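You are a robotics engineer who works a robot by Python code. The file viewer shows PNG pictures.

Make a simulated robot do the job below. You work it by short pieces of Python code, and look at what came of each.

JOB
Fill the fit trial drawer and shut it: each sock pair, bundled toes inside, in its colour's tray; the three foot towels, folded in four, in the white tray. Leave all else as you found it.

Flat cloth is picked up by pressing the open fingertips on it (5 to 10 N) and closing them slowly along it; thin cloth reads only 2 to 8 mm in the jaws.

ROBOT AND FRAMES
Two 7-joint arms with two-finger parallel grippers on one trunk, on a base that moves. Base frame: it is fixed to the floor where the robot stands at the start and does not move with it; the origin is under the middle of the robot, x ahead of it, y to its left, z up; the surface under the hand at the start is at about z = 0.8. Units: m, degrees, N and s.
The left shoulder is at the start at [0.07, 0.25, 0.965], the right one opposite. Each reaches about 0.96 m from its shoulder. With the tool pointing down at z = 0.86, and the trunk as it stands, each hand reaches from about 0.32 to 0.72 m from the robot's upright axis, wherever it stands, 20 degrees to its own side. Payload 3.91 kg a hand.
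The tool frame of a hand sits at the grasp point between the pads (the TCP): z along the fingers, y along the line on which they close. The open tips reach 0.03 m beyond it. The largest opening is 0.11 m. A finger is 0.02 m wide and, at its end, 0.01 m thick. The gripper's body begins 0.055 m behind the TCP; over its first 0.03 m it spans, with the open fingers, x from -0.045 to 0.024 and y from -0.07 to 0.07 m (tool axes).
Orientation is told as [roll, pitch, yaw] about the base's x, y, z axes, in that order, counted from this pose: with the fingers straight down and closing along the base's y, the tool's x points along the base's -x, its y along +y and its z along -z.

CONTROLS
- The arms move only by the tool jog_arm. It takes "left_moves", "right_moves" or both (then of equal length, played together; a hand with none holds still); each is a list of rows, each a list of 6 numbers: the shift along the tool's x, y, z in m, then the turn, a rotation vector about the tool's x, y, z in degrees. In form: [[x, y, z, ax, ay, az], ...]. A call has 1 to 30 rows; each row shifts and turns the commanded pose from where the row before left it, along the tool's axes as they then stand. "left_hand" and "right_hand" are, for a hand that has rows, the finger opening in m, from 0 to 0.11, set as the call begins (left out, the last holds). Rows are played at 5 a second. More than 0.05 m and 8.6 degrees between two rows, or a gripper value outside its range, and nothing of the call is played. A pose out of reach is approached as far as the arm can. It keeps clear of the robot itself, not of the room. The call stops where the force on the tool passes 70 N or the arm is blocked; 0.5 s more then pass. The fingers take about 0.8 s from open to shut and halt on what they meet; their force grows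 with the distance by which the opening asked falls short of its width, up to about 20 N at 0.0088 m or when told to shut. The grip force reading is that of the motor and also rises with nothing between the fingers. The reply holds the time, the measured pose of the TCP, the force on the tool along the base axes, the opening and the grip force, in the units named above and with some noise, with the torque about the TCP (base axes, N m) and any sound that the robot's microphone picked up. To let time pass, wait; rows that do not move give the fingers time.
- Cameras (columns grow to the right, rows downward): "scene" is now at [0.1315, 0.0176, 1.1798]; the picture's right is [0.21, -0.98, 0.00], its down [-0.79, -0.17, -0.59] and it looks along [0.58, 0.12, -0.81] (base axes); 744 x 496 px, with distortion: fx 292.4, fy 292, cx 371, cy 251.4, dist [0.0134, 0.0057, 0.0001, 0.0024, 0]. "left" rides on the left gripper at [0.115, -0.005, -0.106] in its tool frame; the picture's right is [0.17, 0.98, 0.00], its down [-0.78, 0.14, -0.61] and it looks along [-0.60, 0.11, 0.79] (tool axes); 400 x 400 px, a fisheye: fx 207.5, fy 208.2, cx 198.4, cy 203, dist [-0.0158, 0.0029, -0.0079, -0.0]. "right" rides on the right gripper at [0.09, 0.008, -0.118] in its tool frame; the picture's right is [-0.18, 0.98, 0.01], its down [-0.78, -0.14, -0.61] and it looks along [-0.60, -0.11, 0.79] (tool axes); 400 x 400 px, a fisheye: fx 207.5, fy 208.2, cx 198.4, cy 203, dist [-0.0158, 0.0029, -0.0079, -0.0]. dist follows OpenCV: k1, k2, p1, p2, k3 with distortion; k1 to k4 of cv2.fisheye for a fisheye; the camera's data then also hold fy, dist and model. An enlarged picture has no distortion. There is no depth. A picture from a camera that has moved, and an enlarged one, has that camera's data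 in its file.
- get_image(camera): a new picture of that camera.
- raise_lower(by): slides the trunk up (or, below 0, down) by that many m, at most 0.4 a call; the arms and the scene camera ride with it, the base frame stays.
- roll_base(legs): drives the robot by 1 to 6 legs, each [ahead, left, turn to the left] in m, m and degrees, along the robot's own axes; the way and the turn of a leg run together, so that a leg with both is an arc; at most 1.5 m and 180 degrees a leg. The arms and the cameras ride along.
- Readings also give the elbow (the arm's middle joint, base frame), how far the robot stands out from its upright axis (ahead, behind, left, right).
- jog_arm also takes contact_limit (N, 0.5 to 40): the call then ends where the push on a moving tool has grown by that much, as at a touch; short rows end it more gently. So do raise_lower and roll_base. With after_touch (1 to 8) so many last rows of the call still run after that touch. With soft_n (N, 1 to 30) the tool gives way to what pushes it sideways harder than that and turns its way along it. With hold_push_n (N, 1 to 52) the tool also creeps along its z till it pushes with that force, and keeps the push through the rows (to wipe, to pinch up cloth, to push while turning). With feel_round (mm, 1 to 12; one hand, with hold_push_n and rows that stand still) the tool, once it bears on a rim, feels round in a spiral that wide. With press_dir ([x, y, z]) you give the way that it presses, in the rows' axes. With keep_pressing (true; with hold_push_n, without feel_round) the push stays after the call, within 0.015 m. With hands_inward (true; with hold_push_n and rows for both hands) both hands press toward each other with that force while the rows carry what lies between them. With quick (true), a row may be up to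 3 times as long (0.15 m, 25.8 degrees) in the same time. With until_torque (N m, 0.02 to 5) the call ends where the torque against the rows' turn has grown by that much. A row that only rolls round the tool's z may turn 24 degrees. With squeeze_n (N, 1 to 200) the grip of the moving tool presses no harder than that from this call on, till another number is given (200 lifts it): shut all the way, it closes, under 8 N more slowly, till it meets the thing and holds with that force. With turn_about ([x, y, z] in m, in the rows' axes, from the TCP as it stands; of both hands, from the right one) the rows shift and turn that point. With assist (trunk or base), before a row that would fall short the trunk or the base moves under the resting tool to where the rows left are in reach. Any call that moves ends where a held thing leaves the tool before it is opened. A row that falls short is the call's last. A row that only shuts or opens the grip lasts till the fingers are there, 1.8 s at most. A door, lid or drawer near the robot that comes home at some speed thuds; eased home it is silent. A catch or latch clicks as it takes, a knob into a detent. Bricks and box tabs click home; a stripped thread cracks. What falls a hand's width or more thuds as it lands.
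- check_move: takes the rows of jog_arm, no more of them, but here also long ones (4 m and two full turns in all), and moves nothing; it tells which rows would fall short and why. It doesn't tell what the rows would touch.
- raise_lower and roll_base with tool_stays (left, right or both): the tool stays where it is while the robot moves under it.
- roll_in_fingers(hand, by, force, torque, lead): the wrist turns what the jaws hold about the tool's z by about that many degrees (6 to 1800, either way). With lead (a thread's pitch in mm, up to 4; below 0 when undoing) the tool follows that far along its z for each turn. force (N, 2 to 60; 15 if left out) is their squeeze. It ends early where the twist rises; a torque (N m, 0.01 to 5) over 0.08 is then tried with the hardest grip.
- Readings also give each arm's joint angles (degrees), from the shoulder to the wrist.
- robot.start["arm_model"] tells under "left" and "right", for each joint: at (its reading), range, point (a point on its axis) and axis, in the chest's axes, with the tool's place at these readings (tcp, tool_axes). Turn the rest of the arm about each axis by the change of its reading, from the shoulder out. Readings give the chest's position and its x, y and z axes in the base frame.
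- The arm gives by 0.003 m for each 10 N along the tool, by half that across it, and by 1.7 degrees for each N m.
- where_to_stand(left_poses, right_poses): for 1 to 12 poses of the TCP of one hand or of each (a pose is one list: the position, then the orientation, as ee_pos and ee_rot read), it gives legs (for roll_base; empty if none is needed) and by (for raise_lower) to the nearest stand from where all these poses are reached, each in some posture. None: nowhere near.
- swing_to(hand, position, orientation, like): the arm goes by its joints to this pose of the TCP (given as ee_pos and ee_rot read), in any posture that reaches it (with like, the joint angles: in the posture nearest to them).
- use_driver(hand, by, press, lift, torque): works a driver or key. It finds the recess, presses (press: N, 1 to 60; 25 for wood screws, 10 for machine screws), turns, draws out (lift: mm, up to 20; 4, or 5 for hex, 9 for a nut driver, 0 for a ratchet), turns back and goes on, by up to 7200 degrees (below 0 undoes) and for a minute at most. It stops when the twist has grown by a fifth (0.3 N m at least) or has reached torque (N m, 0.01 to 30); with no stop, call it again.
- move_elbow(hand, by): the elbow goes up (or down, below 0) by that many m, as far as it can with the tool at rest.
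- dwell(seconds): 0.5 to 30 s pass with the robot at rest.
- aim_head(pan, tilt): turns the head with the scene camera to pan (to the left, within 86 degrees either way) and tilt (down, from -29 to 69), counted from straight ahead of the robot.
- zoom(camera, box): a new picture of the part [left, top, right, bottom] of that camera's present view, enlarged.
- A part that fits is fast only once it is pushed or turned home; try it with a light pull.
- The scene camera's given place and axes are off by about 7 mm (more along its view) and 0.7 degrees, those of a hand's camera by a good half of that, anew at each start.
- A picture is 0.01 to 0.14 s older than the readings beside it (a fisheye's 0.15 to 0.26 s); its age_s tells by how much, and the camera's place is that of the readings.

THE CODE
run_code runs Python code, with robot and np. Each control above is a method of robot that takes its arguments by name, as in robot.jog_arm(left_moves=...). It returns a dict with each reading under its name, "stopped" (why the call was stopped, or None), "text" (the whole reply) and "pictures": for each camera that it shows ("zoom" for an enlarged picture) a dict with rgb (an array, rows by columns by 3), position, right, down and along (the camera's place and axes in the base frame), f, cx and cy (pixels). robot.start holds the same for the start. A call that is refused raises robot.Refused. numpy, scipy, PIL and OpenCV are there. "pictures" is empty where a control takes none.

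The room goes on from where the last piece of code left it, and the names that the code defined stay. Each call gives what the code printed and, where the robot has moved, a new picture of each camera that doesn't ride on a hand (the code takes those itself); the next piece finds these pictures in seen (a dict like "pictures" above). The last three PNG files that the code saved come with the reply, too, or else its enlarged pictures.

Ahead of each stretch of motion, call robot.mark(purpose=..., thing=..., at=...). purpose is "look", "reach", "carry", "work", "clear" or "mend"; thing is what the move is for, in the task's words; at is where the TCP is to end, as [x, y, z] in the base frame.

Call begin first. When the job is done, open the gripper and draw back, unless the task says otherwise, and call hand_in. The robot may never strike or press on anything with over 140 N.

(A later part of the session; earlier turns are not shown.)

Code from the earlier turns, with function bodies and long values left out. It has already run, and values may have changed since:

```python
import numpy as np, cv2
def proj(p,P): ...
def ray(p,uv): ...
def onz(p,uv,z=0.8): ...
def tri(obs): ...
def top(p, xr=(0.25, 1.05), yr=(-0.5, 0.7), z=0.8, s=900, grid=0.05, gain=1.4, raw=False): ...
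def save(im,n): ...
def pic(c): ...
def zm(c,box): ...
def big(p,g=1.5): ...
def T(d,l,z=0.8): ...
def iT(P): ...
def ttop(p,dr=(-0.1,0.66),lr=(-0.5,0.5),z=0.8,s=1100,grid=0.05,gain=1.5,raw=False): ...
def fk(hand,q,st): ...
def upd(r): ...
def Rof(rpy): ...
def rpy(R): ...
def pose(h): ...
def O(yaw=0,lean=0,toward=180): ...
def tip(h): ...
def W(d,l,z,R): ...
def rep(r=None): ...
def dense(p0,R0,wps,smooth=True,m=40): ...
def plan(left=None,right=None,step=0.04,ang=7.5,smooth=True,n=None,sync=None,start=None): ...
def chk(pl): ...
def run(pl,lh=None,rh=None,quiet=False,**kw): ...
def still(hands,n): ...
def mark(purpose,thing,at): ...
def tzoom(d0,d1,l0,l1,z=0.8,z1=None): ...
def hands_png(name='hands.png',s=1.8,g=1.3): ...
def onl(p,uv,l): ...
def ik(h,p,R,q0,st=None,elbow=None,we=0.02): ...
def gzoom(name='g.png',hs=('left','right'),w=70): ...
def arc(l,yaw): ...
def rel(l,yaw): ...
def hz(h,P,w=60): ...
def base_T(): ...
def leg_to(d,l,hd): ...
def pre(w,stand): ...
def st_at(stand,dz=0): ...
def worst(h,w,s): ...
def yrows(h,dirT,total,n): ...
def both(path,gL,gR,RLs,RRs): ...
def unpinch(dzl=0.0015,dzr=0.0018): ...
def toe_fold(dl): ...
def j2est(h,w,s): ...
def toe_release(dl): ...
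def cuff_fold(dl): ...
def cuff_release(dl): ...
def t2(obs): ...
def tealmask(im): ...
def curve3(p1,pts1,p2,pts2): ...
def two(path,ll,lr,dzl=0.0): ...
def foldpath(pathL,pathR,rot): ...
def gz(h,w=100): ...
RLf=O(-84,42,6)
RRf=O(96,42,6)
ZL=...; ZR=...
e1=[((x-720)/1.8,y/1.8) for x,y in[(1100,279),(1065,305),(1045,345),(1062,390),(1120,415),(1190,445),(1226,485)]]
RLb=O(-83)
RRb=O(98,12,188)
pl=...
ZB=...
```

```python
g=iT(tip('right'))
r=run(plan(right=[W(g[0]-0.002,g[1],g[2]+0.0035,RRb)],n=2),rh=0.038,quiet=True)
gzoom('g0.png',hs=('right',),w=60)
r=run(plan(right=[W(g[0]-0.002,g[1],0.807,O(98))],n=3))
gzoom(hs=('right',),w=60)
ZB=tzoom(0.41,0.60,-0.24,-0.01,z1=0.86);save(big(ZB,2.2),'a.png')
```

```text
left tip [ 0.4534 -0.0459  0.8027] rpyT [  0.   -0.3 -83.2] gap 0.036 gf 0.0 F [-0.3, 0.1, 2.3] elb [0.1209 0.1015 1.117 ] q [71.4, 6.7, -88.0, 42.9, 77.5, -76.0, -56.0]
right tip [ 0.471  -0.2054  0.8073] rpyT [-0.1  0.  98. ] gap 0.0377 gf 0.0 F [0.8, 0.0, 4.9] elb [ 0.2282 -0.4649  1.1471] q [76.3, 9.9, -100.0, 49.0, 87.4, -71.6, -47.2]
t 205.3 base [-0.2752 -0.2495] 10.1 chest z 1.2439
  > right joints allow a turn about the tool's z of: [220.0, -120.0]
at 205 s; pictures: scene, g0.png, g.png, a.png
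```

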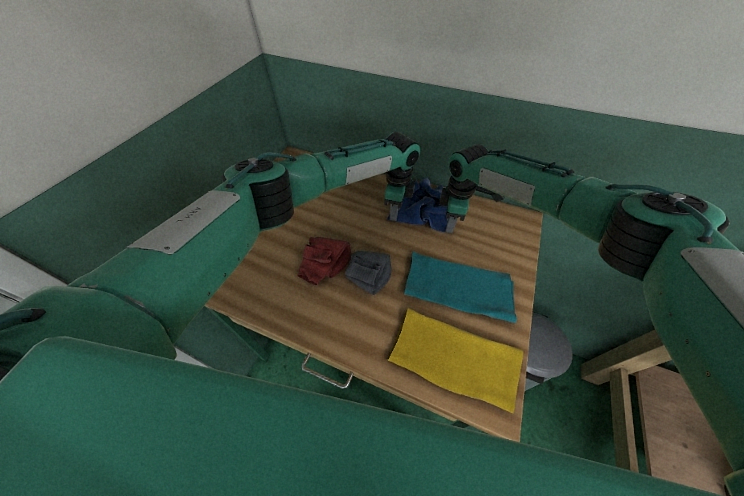

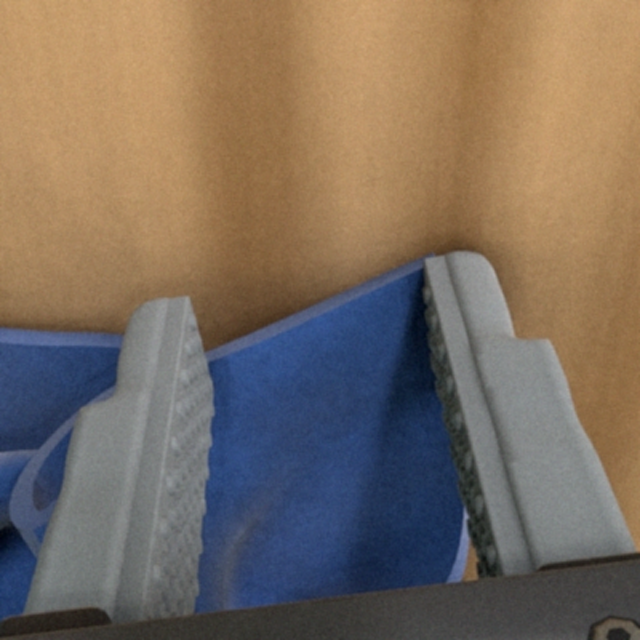

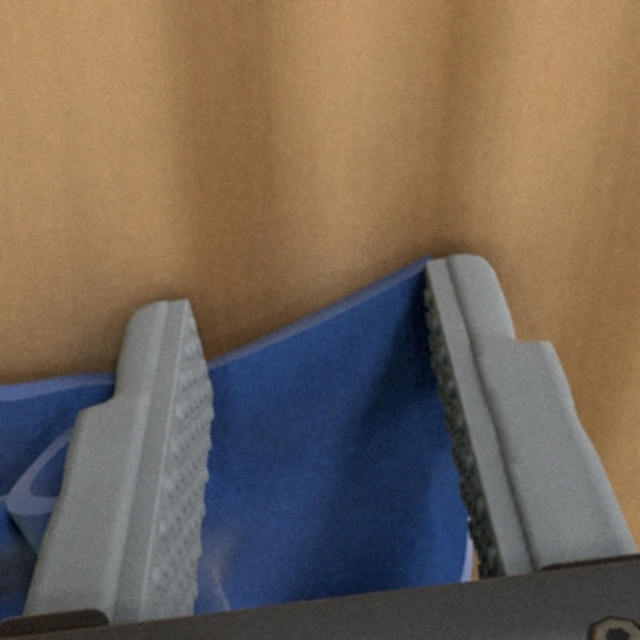

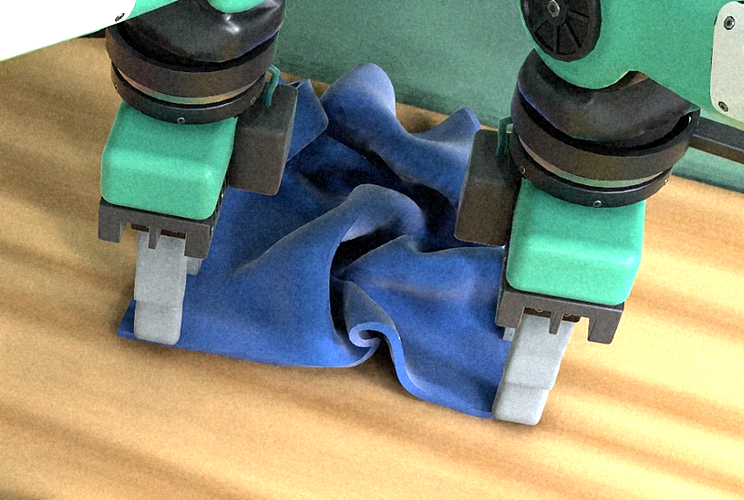

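```python
r=run(still(['left','right'],3),hold_push_n=7,quiet=True)
r=run(still(['left','right'],4),lh=0.0,rh=0.0,hold_push_n=7,squeeze_n=7.5)
gzoom(w=60)
ZB=tzoom(0.41,0.60,-0.24,-0.01,z1=0.86);save(big(ZB,2.2),'a.png')
ZG=tzoom(-0.02,0.32,-0.2,0.2);save(ttop(ZG,dr=(-0.03,0.32),lr=(-0.22,0.2),z=0.808,s=2200,grid=0.02),'b.png')
```

```text
left tip [ 0.4536 -0.046   0.8018] rpyT [  0.   -0.3 -83.2] gap 0.0052 gf 8.6 F [1.2, 1.0, 7.2] elb [0.1207 0.0993 1.1161] q [71.2, 6.5, -87.7, 42.3, 77.3, -76.0, -56.3]
right tip [ 0.4707 -0.2054  0.8068] rpyT [ 0.1 -0.1 98.2] gap 0.0061 gf 6.1 F [0.8, 0.3, 7.3] elb [ 0.2276 -0.4642  1.145 ] q [76.0, 9.8, -99.6, 48.5, 87.3, -71.9, -47.8]
t 209.4 base [-0.2751 -0.2494] 10.1 chest z 1.244
  > left joints allow a turn about the tool's z of: [110.0, -230.0]
  > right joints allow a turn about the tool's z of: [220.0, -120.0]
at 209 s; pictures: scene, g.png, a.png, b.png
```

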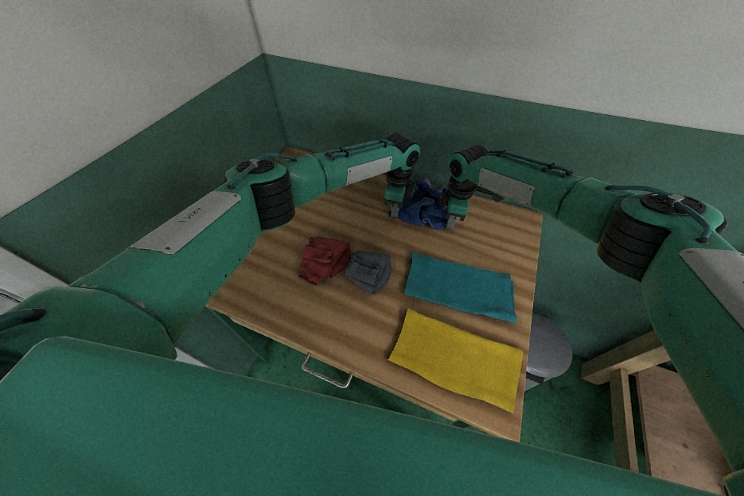

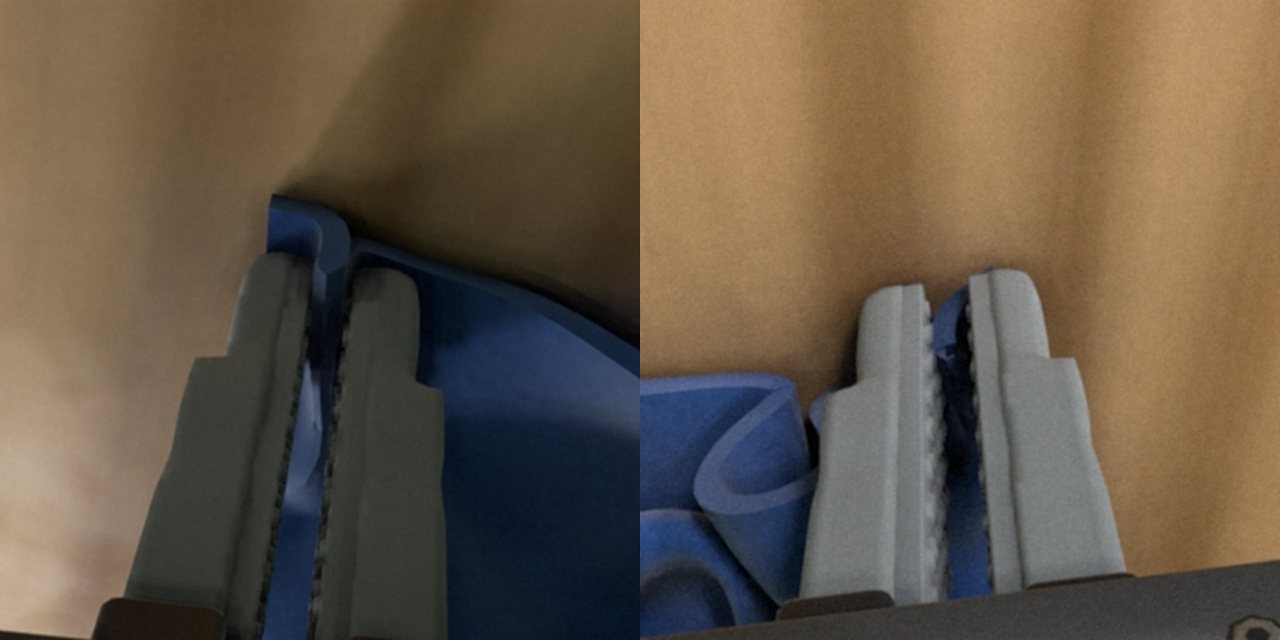

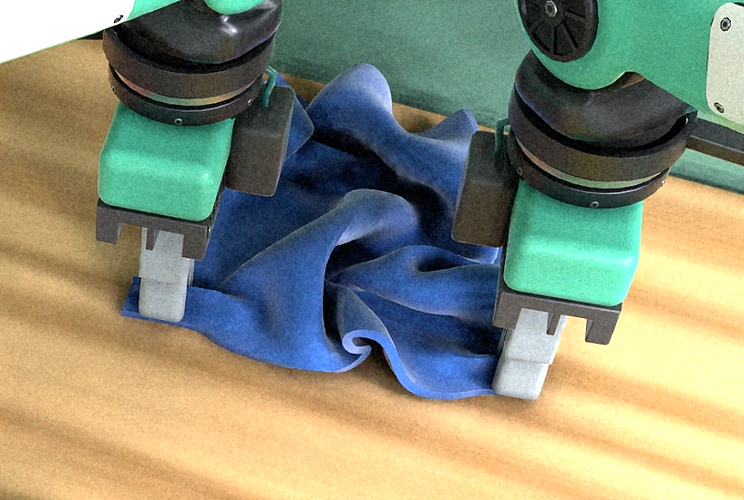

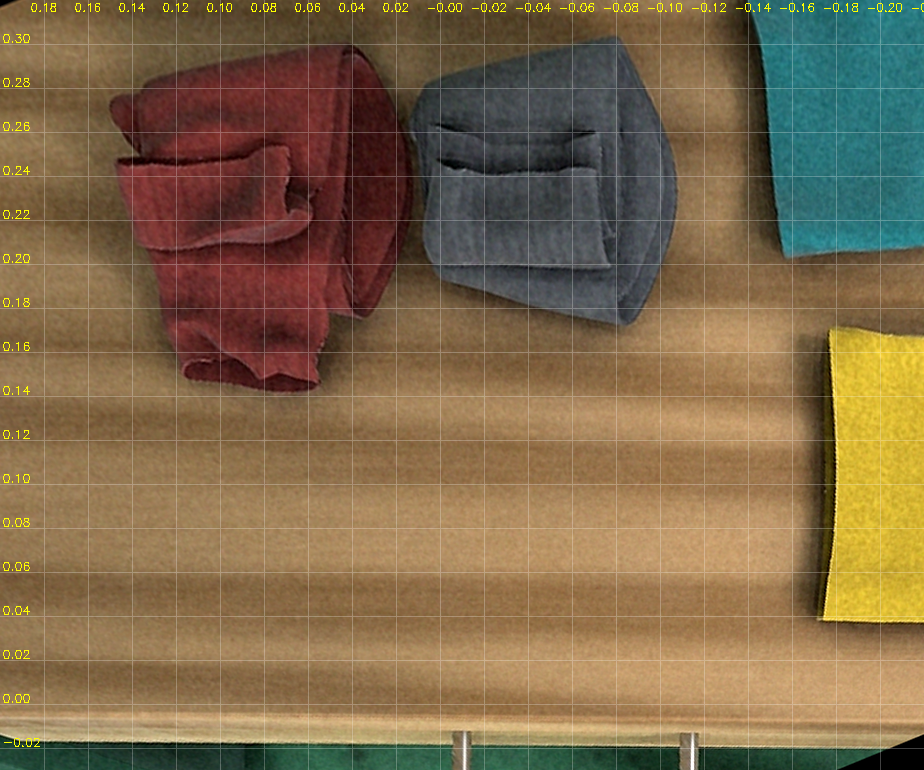

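```python
SD=(-0.45,-0.30,15)
wl=[W(0.445,-0.038,0.86,O(-84)),W(0.42,-0.008,0.96,O(-87)),W(0.38,0.015,1.08,O(-90)),W(0.33,0.035,1.115,O(-91))]
wr=[W(0.46,-0.213,0.865,O(97)),W(0.428,-0.228,0.963,O(93)),W(0.38,-0.214,1.083,O(90)),W(0.325,-0.194,1.118,O(89))]
pl=plan(left=wl,right=wr,step=0.025)
if chk(pl):
    mark('work','blue foot towel, spread',wl[-1][0])
    r=run(pl,lh=0.0,rh=0.0,squeeze_n=16)
    ZH=tzoom(0.26,0.42,-0.24,0.08,z=0.85,z1=1.13);save(big(ZH,2.0),'a.png')
    L,R=hands_png()
```

```text
check 16 rows: every row is in reach
left tip [0.3295 0.0339 1.1113] rpyT [ -0.2  -0.1 -90.6] gap 0.0043 gf 20.0 F [0.7, 0.5, -0.1] elb [0.0529 0.2727 1.254 ] q [91.0, 34.0, -78.0, 88.6, 90.6, -102.5, -45.9]
right tip [ 0.3252 -0.1931  1.1143] rpyT [ 0.1  0.1 89. ] gap 0.0043 gf 16.4 F [0.3, 0.4, -0.5] elb [ 0.2291 -0.5526  1.3109] q [100.3, 22.7, -90.2, 91.2, 99.5, -93.6, -10.2]
t 213.1 base [-0.2751 -0.2495] 10.1 chest z 1.243
  > left joints allow a turn about the tool's z of: [120.0, -220.0]
  > right joints allow a turn about the tool's z of: [210.0, -160.0]
at 216 s; pictures: scene, a.png, hands.png
```

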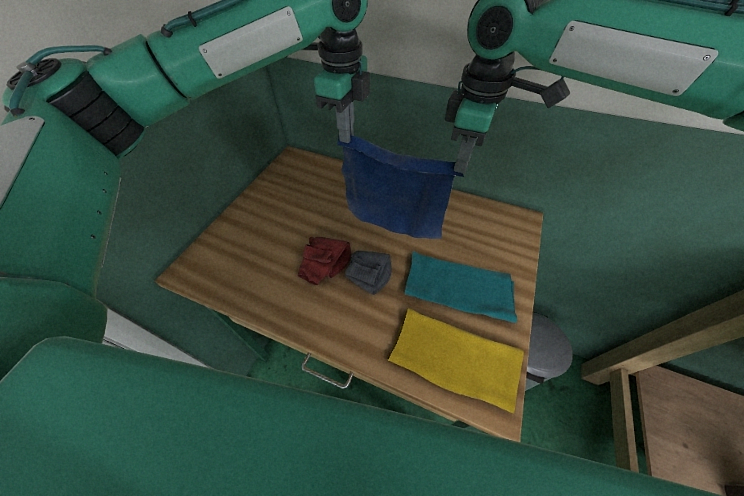

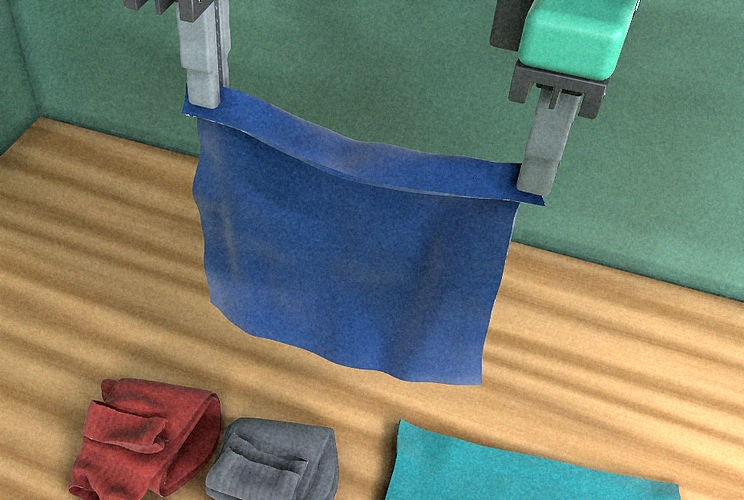

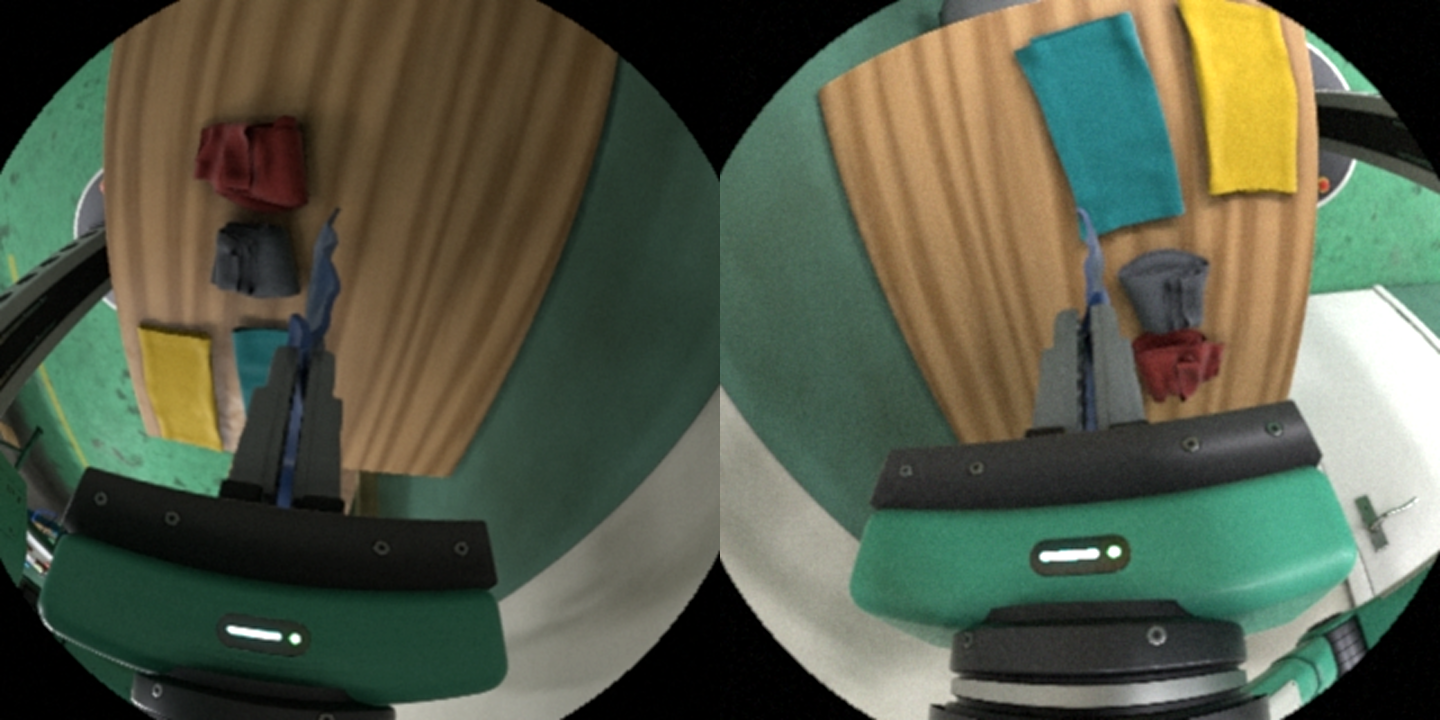

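```python
mark('carry','blue foot towel',T(-0.03,0.08,1.1))
r=upd(robot.roll_base(legs=[leg_to(*SD)]));rep(r)
pl=plan(left=[W(0.02,0.068,1.10,O(-89)),W(-0.045,0.081,1.06,O(-90))],right=[W(0.025,-0.161,1.103,O(91)),W(-0.045,-0.149,1.063,O(90))],step=0.018)
if chk(pl):
    r=run(pl)
    ZH=tzoom(-0.1,0.1,-0.2,0.13,z=0.78,z1=1.08);save(big(ZH,2.0),'a.png')
    L,R=hands_png()
```

```text
left tip [0.128  0.0347 1.1134] rpyT [ -0.1   0.3 -85.8] gap 0.0043 gf 20.3 F [0.0, 0.7, 0.1] elb [-0.1656  0.2488  1.2551] q [91.2, 34.0, -78.1, 88.8, 90.4, -102.8, -45.9]
right tip [ 0.1432 -0.1918  1.1157] rpyT [ 0.   0.1 93.9] gap 0.0043 gf 16.5 F [0.0, 0.5, -0.1] elb [ 0.0807 -0.5583  1.311 ] q [100.4, 22.7, -90.2, 91.3, 99.5, -93.6, -10.0]
t 218.3 base [-0.4448 -0.3001] 14.9 chest z 1.2433
check 13 rows: every row is in reach
left tip [-0.0441  0.082   1.059 ] rpyT [ -0.   -0.2 -89.8] gap 0.0043 gf 20.3 F [0.2, 0.6, -0.3] elb [-0.309   0.3368  1.224 ] q [84.0, 58.2, -76.5, 121.2, 91.5, -98.6, -42.2]
right tip [-0.0434 -0.1483  1.0621] rpyT [ 0.   0.1 90.2] gap 0.0043 gf 16.9 F [-0.2, 0.7, -0.5] elb [ 0.083  -0.4976  1.302 ] q [98.6, 13.9, -91.9, 113.0, 97.6, -86.9, 23.5]
t 222.4 base [-0.4446 -0.3001] 14.9 chest z 1.2432
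  > left joints allow a turn about the tool's z of: [130.0, -210.0]
  > right joints allow a turn about the tool's z of: [150.0, -190.0]
at 225 s; pictures: scene, a.png, hands.png
```

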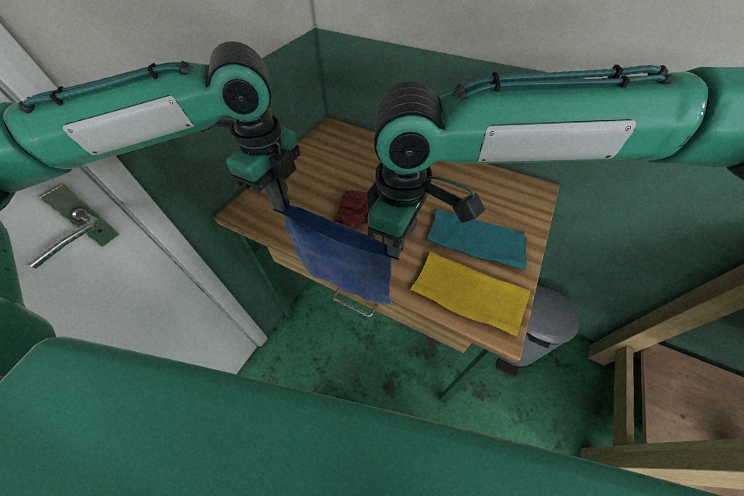

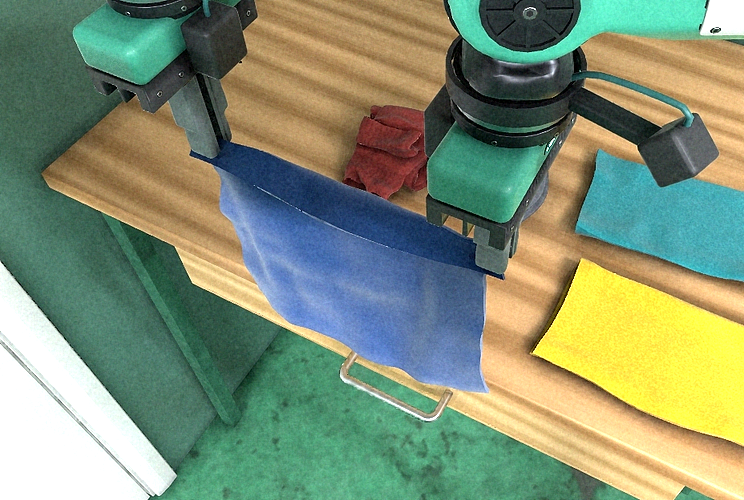

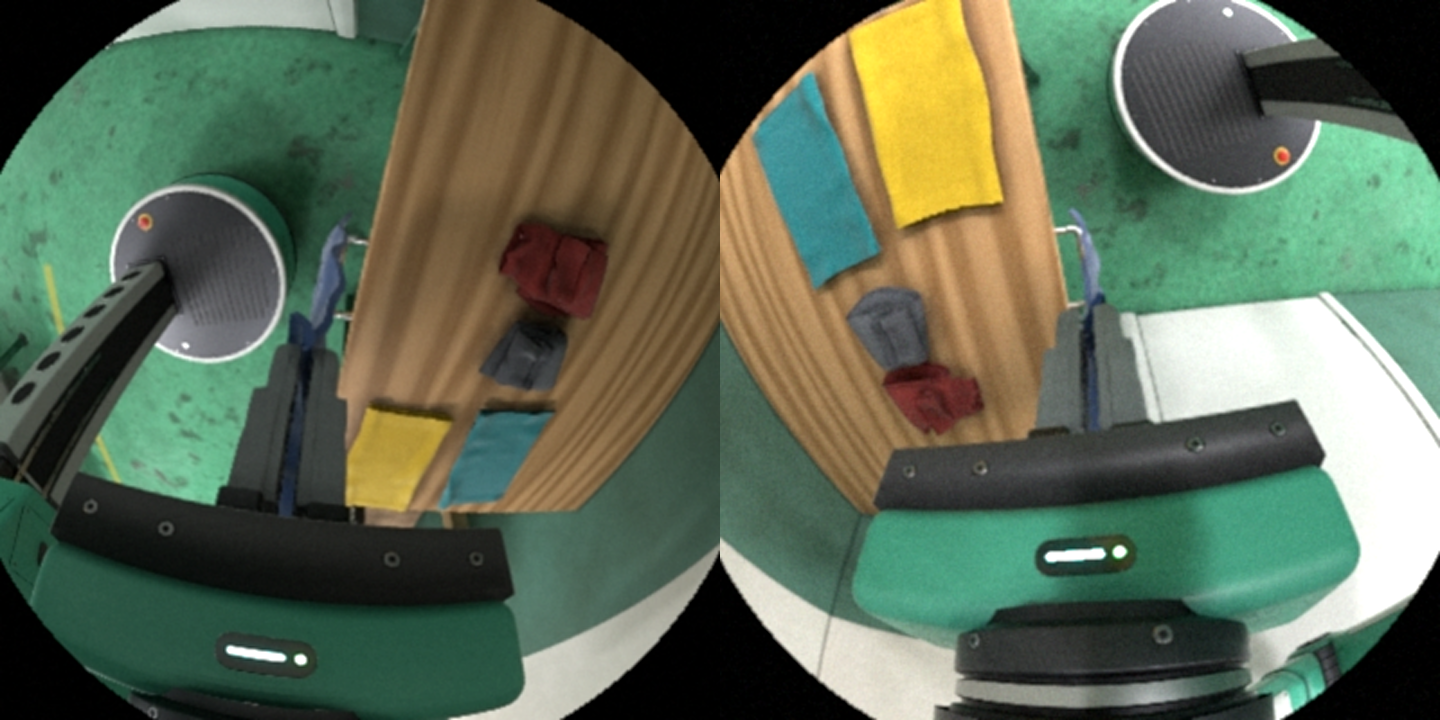

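```python
pl=plan(**two([(-0.033,1.01,0),(0.0,0.987,0),(0.06,0.956,0),(0.12,0.924,0),(0.163,0.903,0)],0.081,-0.149,-0.003),step=0.02)
if chk(pl):
    mark('work','blue foot towel, fold',T(0.163,0.081,0.93))
    r=run(pl)
    L,R=hands_png()
    save(np.hstack([ttop(q,dr=(-0.06,0.22),lr=lr,z=zz,s=2800,grid=0.02,gain=1.5) for q,lr,zz in((L,(-0.04,0.15),0.804),(R,(-0.22,-0.03),0.808))]),'a.png')
```

```text
check 15 rows: every row is in reach
left tip [0.1631 0.08   0.9002] rpyT [  0.    0.4 -90.3] gap 0.0043 gf 19.8 F [0.6, 0.5, -0.3] elb [-0.1716  0.2424  1.1589] q [75.6, 33.3, -84.4, 78.1, 78.1, -85.3, -60.5]
right tip [ 0.1623 -0.1494  0.9031] rpyT [ 0.3 -0.2 89.8] gap 0.0043 gf 16.7 F [0.1, 0.5, -0.2] elb [ 0.0866 -0.506   1.2089] q [85.6, 15.3, -101.1, 81.2, 87.7, -76.9, -8.2]
t 229.7 base [-0.4446 -0.3001] 14.9 chest z 1.2428
  > left joints allow a turn about the tool's z of: [110.0, -240.0]
  > right joints allow a turn about the tool's z of: [180.0, -160.0]
at 230 s; pictures: scene, hands.png, a.png
```

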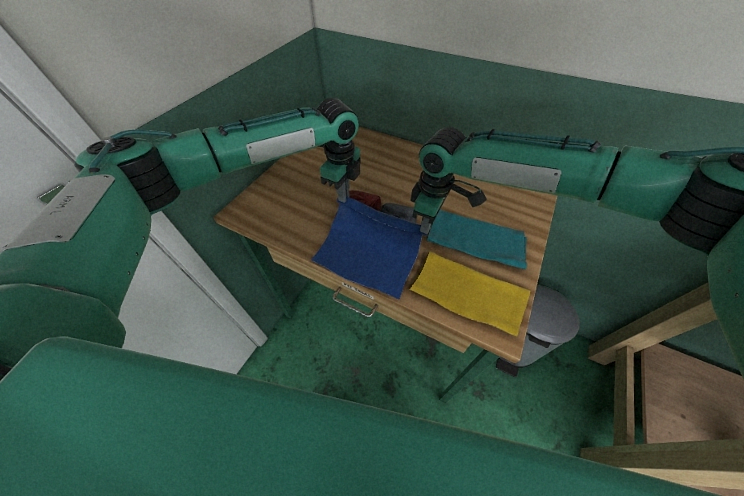

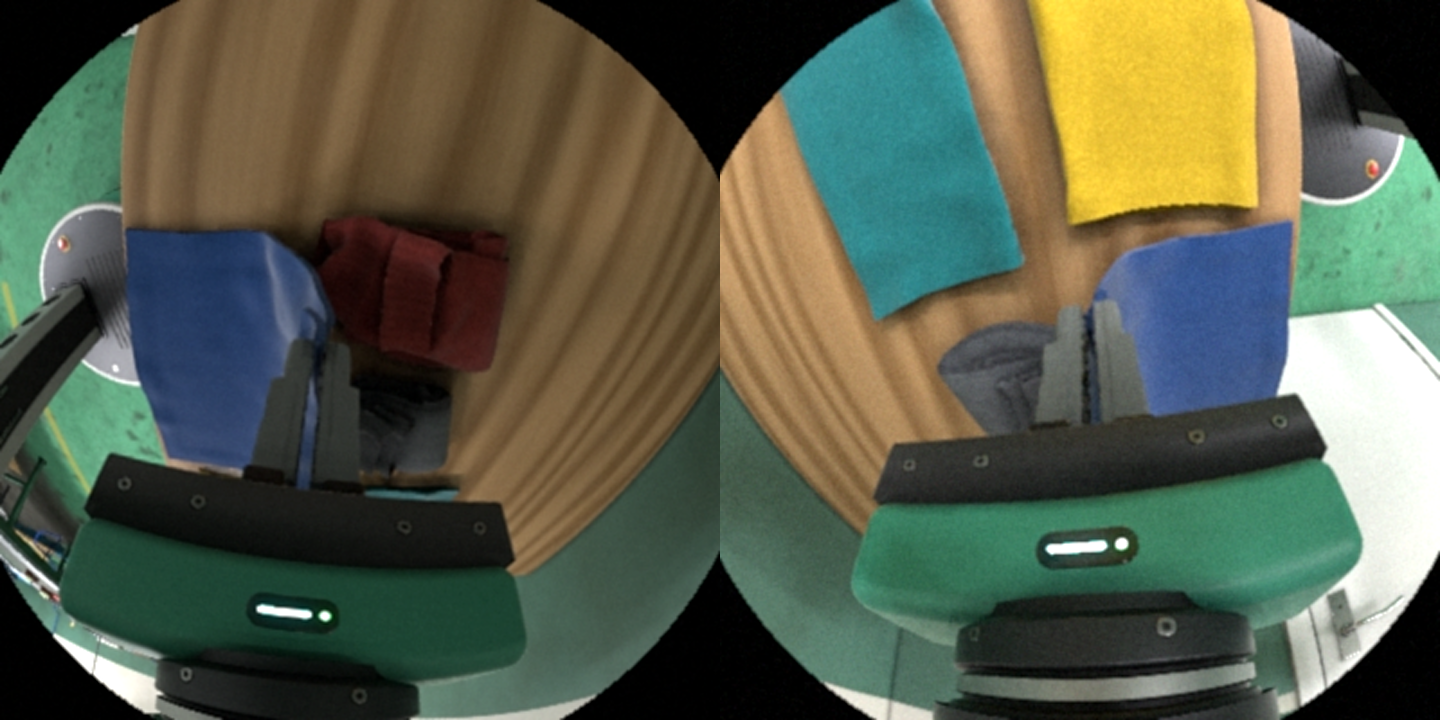

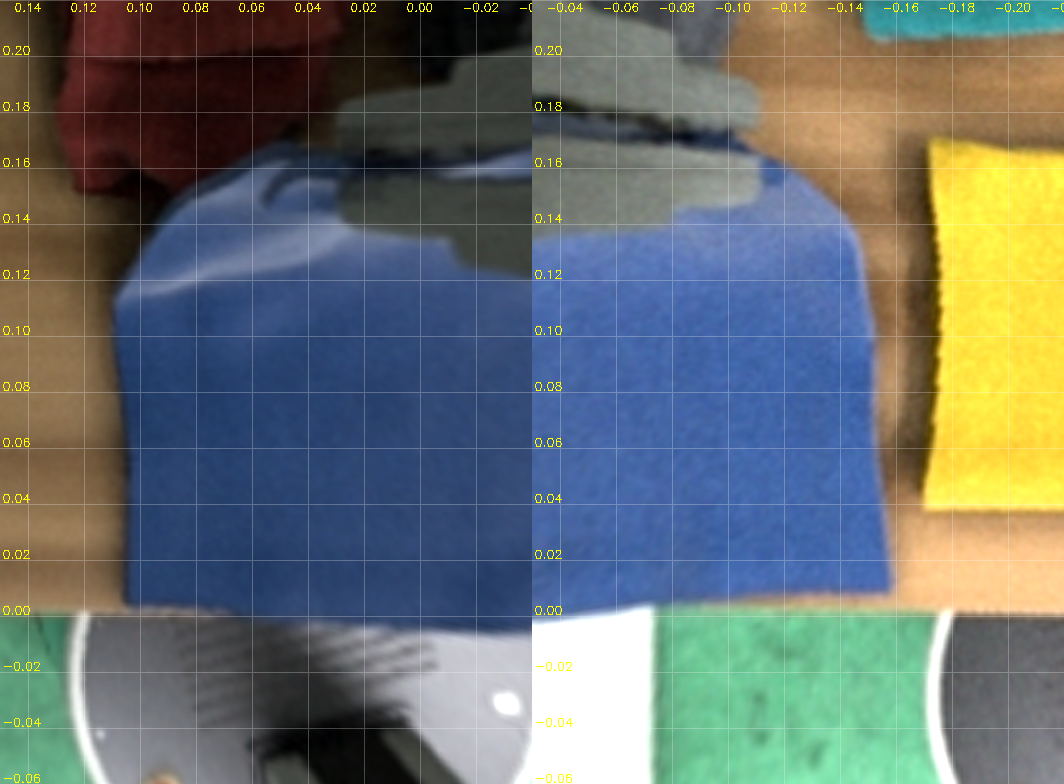

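```python
w=foldpath([(0.125,0.082,0.897,0,0),(0.08,0.084,0.872,0,0),(0.048,0.085,0.842,0,0),(0.046,0.085,0.822,0,0),(0.049,0.085,0.8095,0,0)],
           [(0.128,-0.148,0.900,0,0),(0.085,-0.146,0.875,0,0),(0.053,-0.145,0.845,0,0),(0.051,-0.145,0.825,0,0),(0.054,-0.145,0.813,0,0)],0)
pl=plan(**w,step=0.015)
if chk(pl):
    r=run(pl)
    gzoom(w=100)
    Z=tzoom(-0.02,0.17,-0.19,0.14,z1=0.84);save(big(Z,2.0),'a.png')
```

```text
check 13 rows: every row is in reach
left tip [0.0491 0.0848 0.8096] rpyT [  0.1  -0.3 -90. ] gap 0.0043 gf 20.2 F [-0.1, 0.6, 0.5] elb [-0.2504  0.2894  1.123 ] q [65.7, 45.0, -88.0, 95.9, 71.1, -76.5, -52.2]
right tip [ 0.0555 -0.1453  0.8141] rpyT [-0.4  0.  89.8] gap 0.0043 gf 16.7 F [0.9, -0.1, 3.5] elb [ 0.0782 -0.4953  1.16  ] q [78.4, 13.4, -106.9, 92.4, 76.6, -71.2, 8.1]
t 232.7 base [-0.4446 -0.3001] 14.9 chest z 1.244
  > left joints allow a turn about the tool's z of: [120.0, -230.0]
  > right joints allow a turn about the tool's z of: [170.0, -180.0]
at 233 s; pictures: scene, g.png, a.png
```

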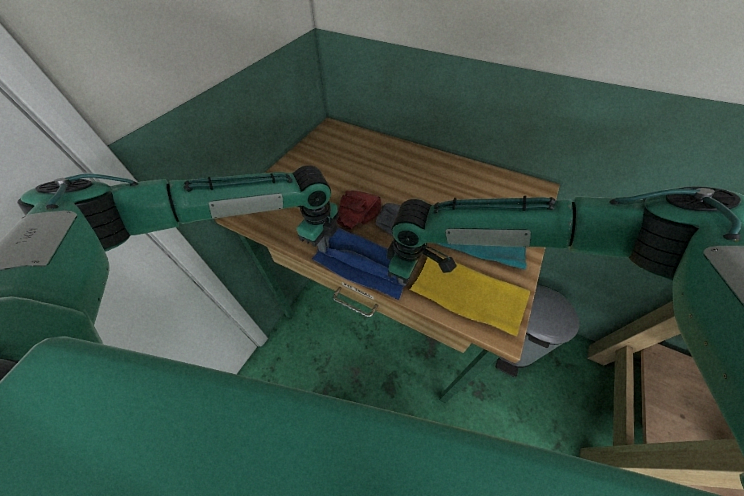

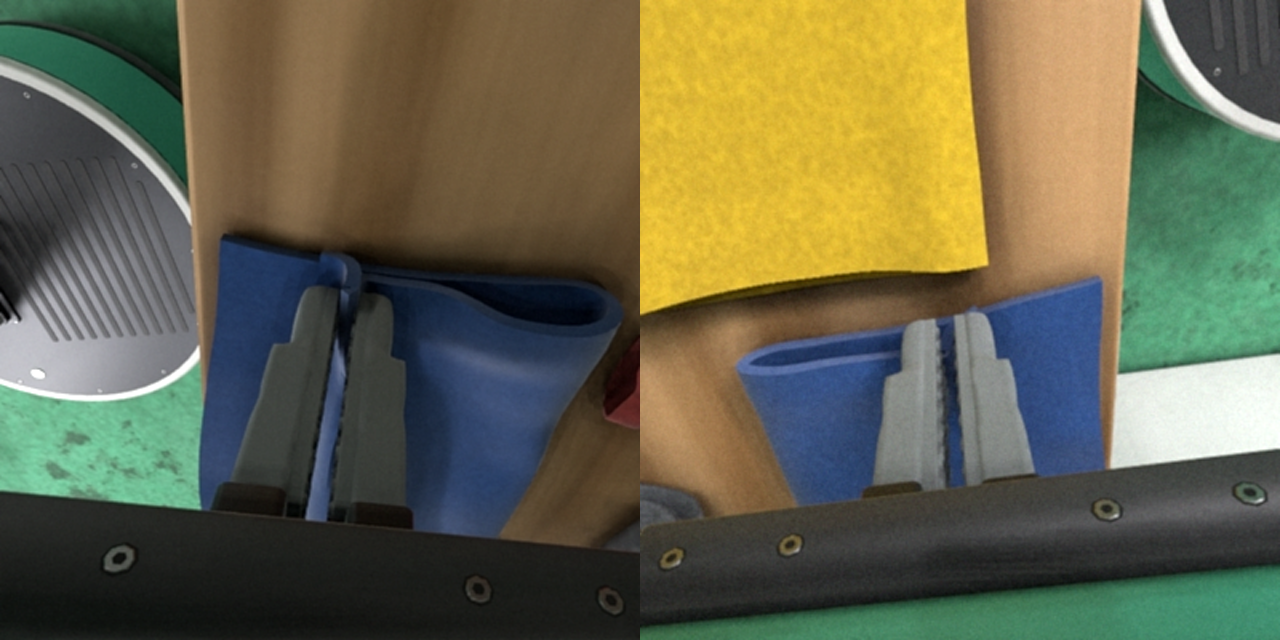

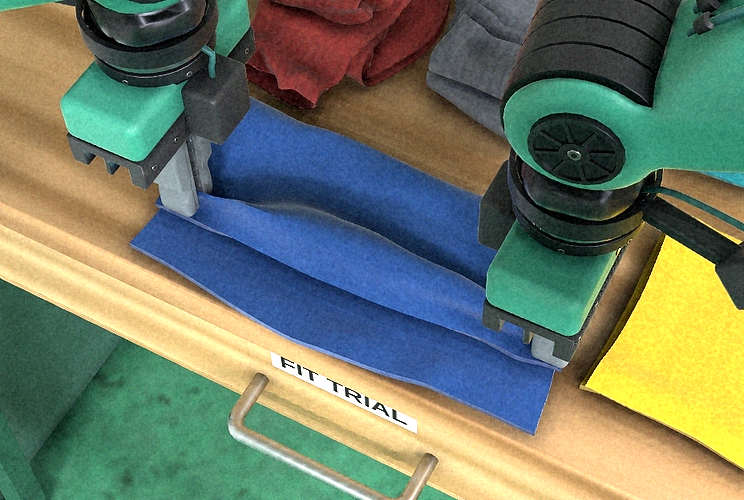

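```python
a=yrows('left',(-1,0),0.017,2);b=yrows('right',(-1,0),0.017,2);a[0][2]=0.0018;b[0][2]=-0.0003
mark('clear','blue foot towel',T(0.032,0.085,0.84))
r=run({'left_moves':a,'right_moves':b},lh=0.039,rh=0.039)
gzoom(w=100)
Z=tzoom(-0.02,0.17,-0.19,0.14,z1=0.84);save(big(Z,2.0),'a.png')
```

```text
left tip [0.0322 0.0841 0.8083] rpyT [  0.2  -0.4 -90. ] gap 0.0394 gf 0.2 F [0.5, 0.3, 0.2] elb [-0.2615  0.2958  1.123 ] q [65.0, 46.8, -88.1, 99.0, 70.2, -76.2, -50.8]
right tip [ 0.0375 -0.1453  0.8129] rpyT [-0.4  0.  89.8] gap 0.0394 gf 0.2 F [0.1, 0.6, -0.2] elb [ 0.0767 -0.4946  1.157 ] q [78.0, 13.2, -107.2, 94.7, 75.4, -71.6, 10.9]
t 233.5 base [-0.4446 -0.3001] 14.9 chest z 1.2439
  > left joints allow a turn about the tool's z of: [120.0, -230.0]
  > right joints allow a turn about the tool's z of: [200.0, -180.0]
at 234 s; pictures: scene, g.png, a.png
```

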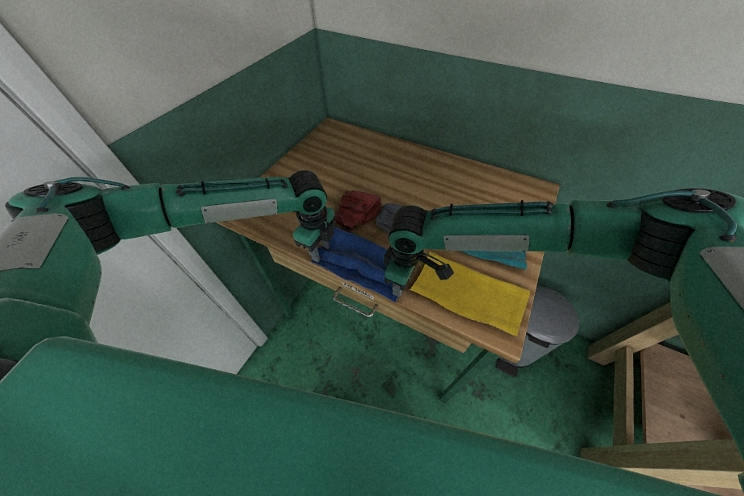

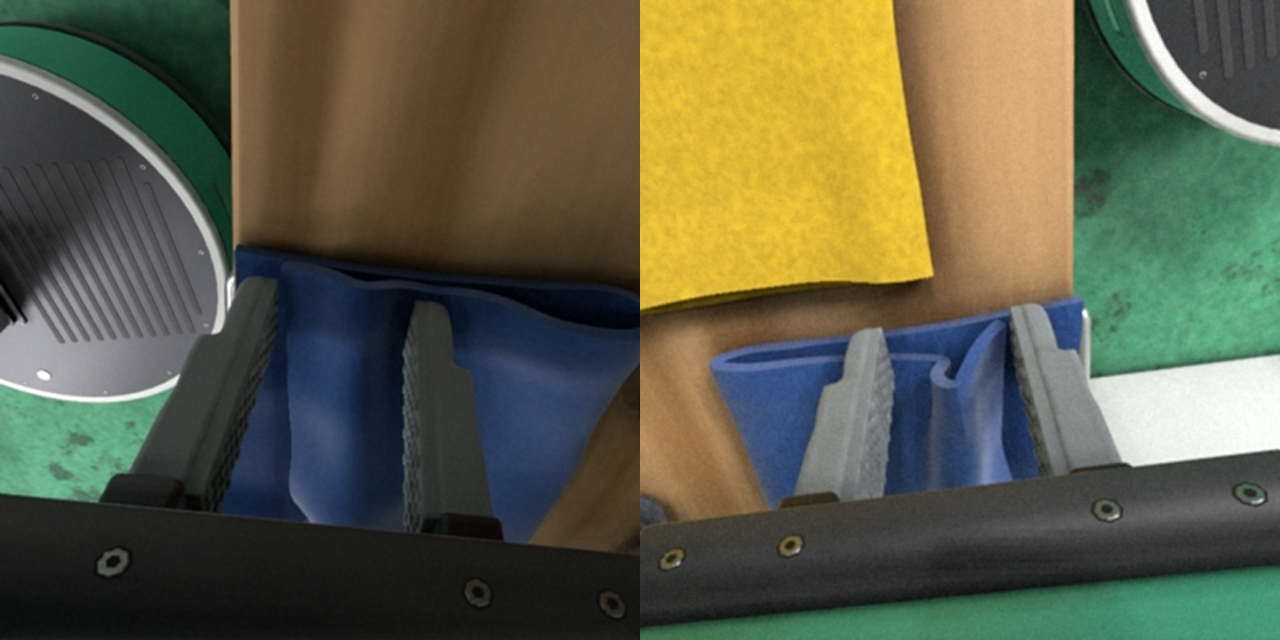

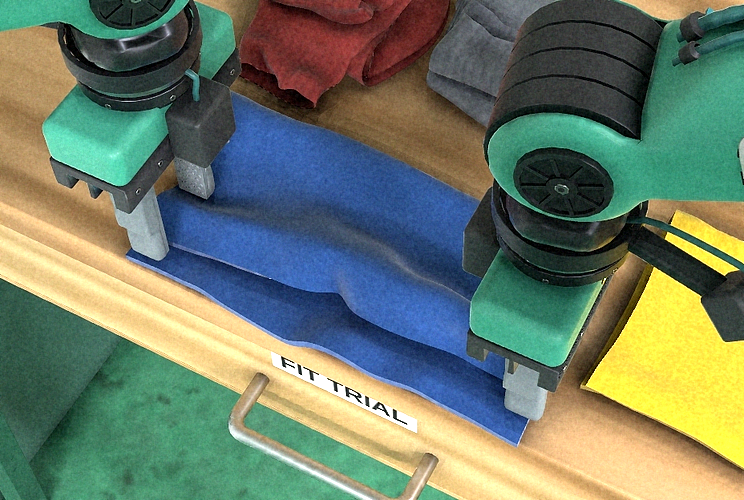

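```python
pl=plan(left=[W(0.030,0.083,0.8112,O(-90)),W(-0.012,0.083,0.8112,O(-90)),W(-0.035,0.08,0.835,O(-90))],right=[W(0.0355,-0.144,0.8158,O(90)),W(-0.010,-0.144,0.8158,O(90)),W(-0.033,-0.146,0.84,O(90))],step=0.01)
mark('work','blue foot towel, smooth the edge',T(-0.035,0.08,0.865))
r=run(pl)
gzoom(w=110)
Z=tzoom(-0.02,0.17,-0.19,0.14,z1=0.84);save(big(Z,2.0),'a.png')
```

```text
left tip [-0.0343  0.0799  0.835 ] rpyT [ -0.1  -0.1 -90. ] gap 0.0394 gf 0.0 F [0.4, 0.6, 0.2] elb [-0.3061  0.3208  1.1373] q [64.5, 54.4, -87.8, 112.7, 68.8, -78.8, -44.9]
right tip [-0.0322 -0.1461  0.84  ] rpyT [ 0.1  0.3 90.3] gap 0.0394 gf 0.0 F [0.0, 0.5, 0.0] elb [ 0.0783 -0.4844  1.166 ] q [79.7, 11.8, -107.2, 105.0, 74.7, -74.6, 21.5]
t 236.0 base [-0.4446 -0.3001] 14.9 chest z 1.243
  > left joints allow a turn about the tool's z of: [130.0, -220.0]
  > right joints allow a turn about the tool's z of: [170.0, -190.0]
at 236 s; pictures: scene, g.png, a.png
```

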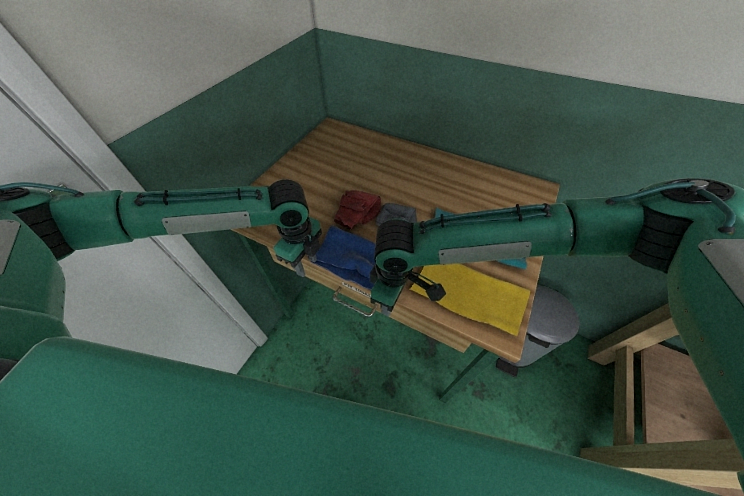

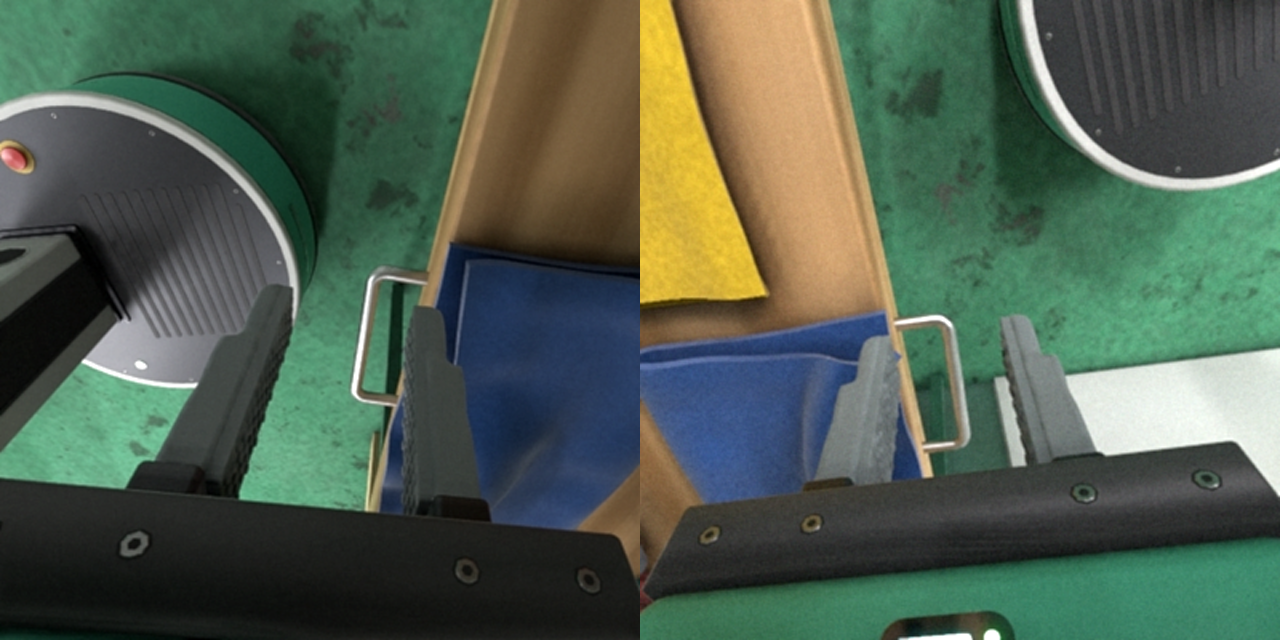

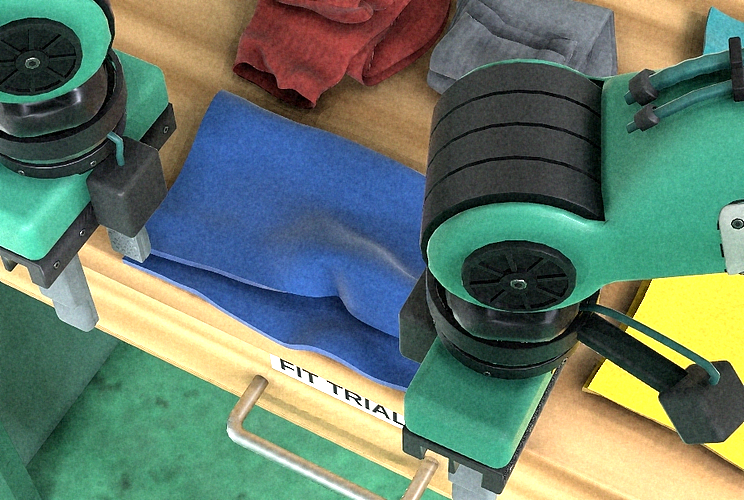

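```python
gl=gz('left',110);gr=gz('right',110)
print('handle L',t2([(gl,(376/1.6,276/1.6)),(gr,((962-640)/1.6,443/1.6))]))
print('handle R',t2([(gl,(358/1.6,393/1.6)),(gr,((947-640)/1.6,322/1.6))]))
mark('work','blue foot towel, smooth the edge',T(-0.03,-0.045,0.86))
pl=plan(left=[W(0.01,0.055,0.862,O(-90)),W(0.052,-0.025,0.85,O(-90)),W(0.058,-0.045,0.825,O(-90))],right=[W(0.0,-0.20,0.875,O(70)),W(0.07,-0.29,0.90,O(25)),W(0.10,-0.305,0.90,O(0))],step=0.025)
if chk(pl):
    r=run(pl,lh=0.03,rh=0.07)
    Z=tzoom(-0.02,0.17,-0.19,0.14,z1=0.84);save(big(Z,2.0),'a.png')
    gzoom(hs=('left',),w=110)
```

```text
handle L (array([-0.0245,  0.0256,  0.7064]), array([0.0022, 0.0022]))
handle R (array([-0.0263, -0.0885,  0.7045]), array([0.0003, 0.0003]))
check 14 rows: every row is in reach
left tip [ 0.0582 -0.0441  0.8243] rpyT [ -0.3   0.3 -89.9] gap 0.0296 gf 0.0 F [0.3, 0.6, 0.3] elb [-0.1835  0.2312  1.1042] q [66.4, 32.1, -88.3, 98.2, 68.4, -82.6, -37.7]
right tip [ 0.0992 -0.3066  0.8994] rpyT [ 0.2  0.2 -0.1] gap 0.0705 gf 0.0 F [-0.2, -0.2, 0.2] elb [ 0.0577 -0.6698  1.1958] q [82.0, 39.1, -98.9, 109.6, 79.2, -78.8, 87.2]
t 239.9 base [-0.4446 -0.3001] 14.9 chest z 1.2437
  > left joints allow a turn about the tool's z of: [140.0, -240.0]
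  > right joints allow a turn about the tool's z of: [90.0, -260.0]
at 240 s; pictures: scene, a.png, g.png
```

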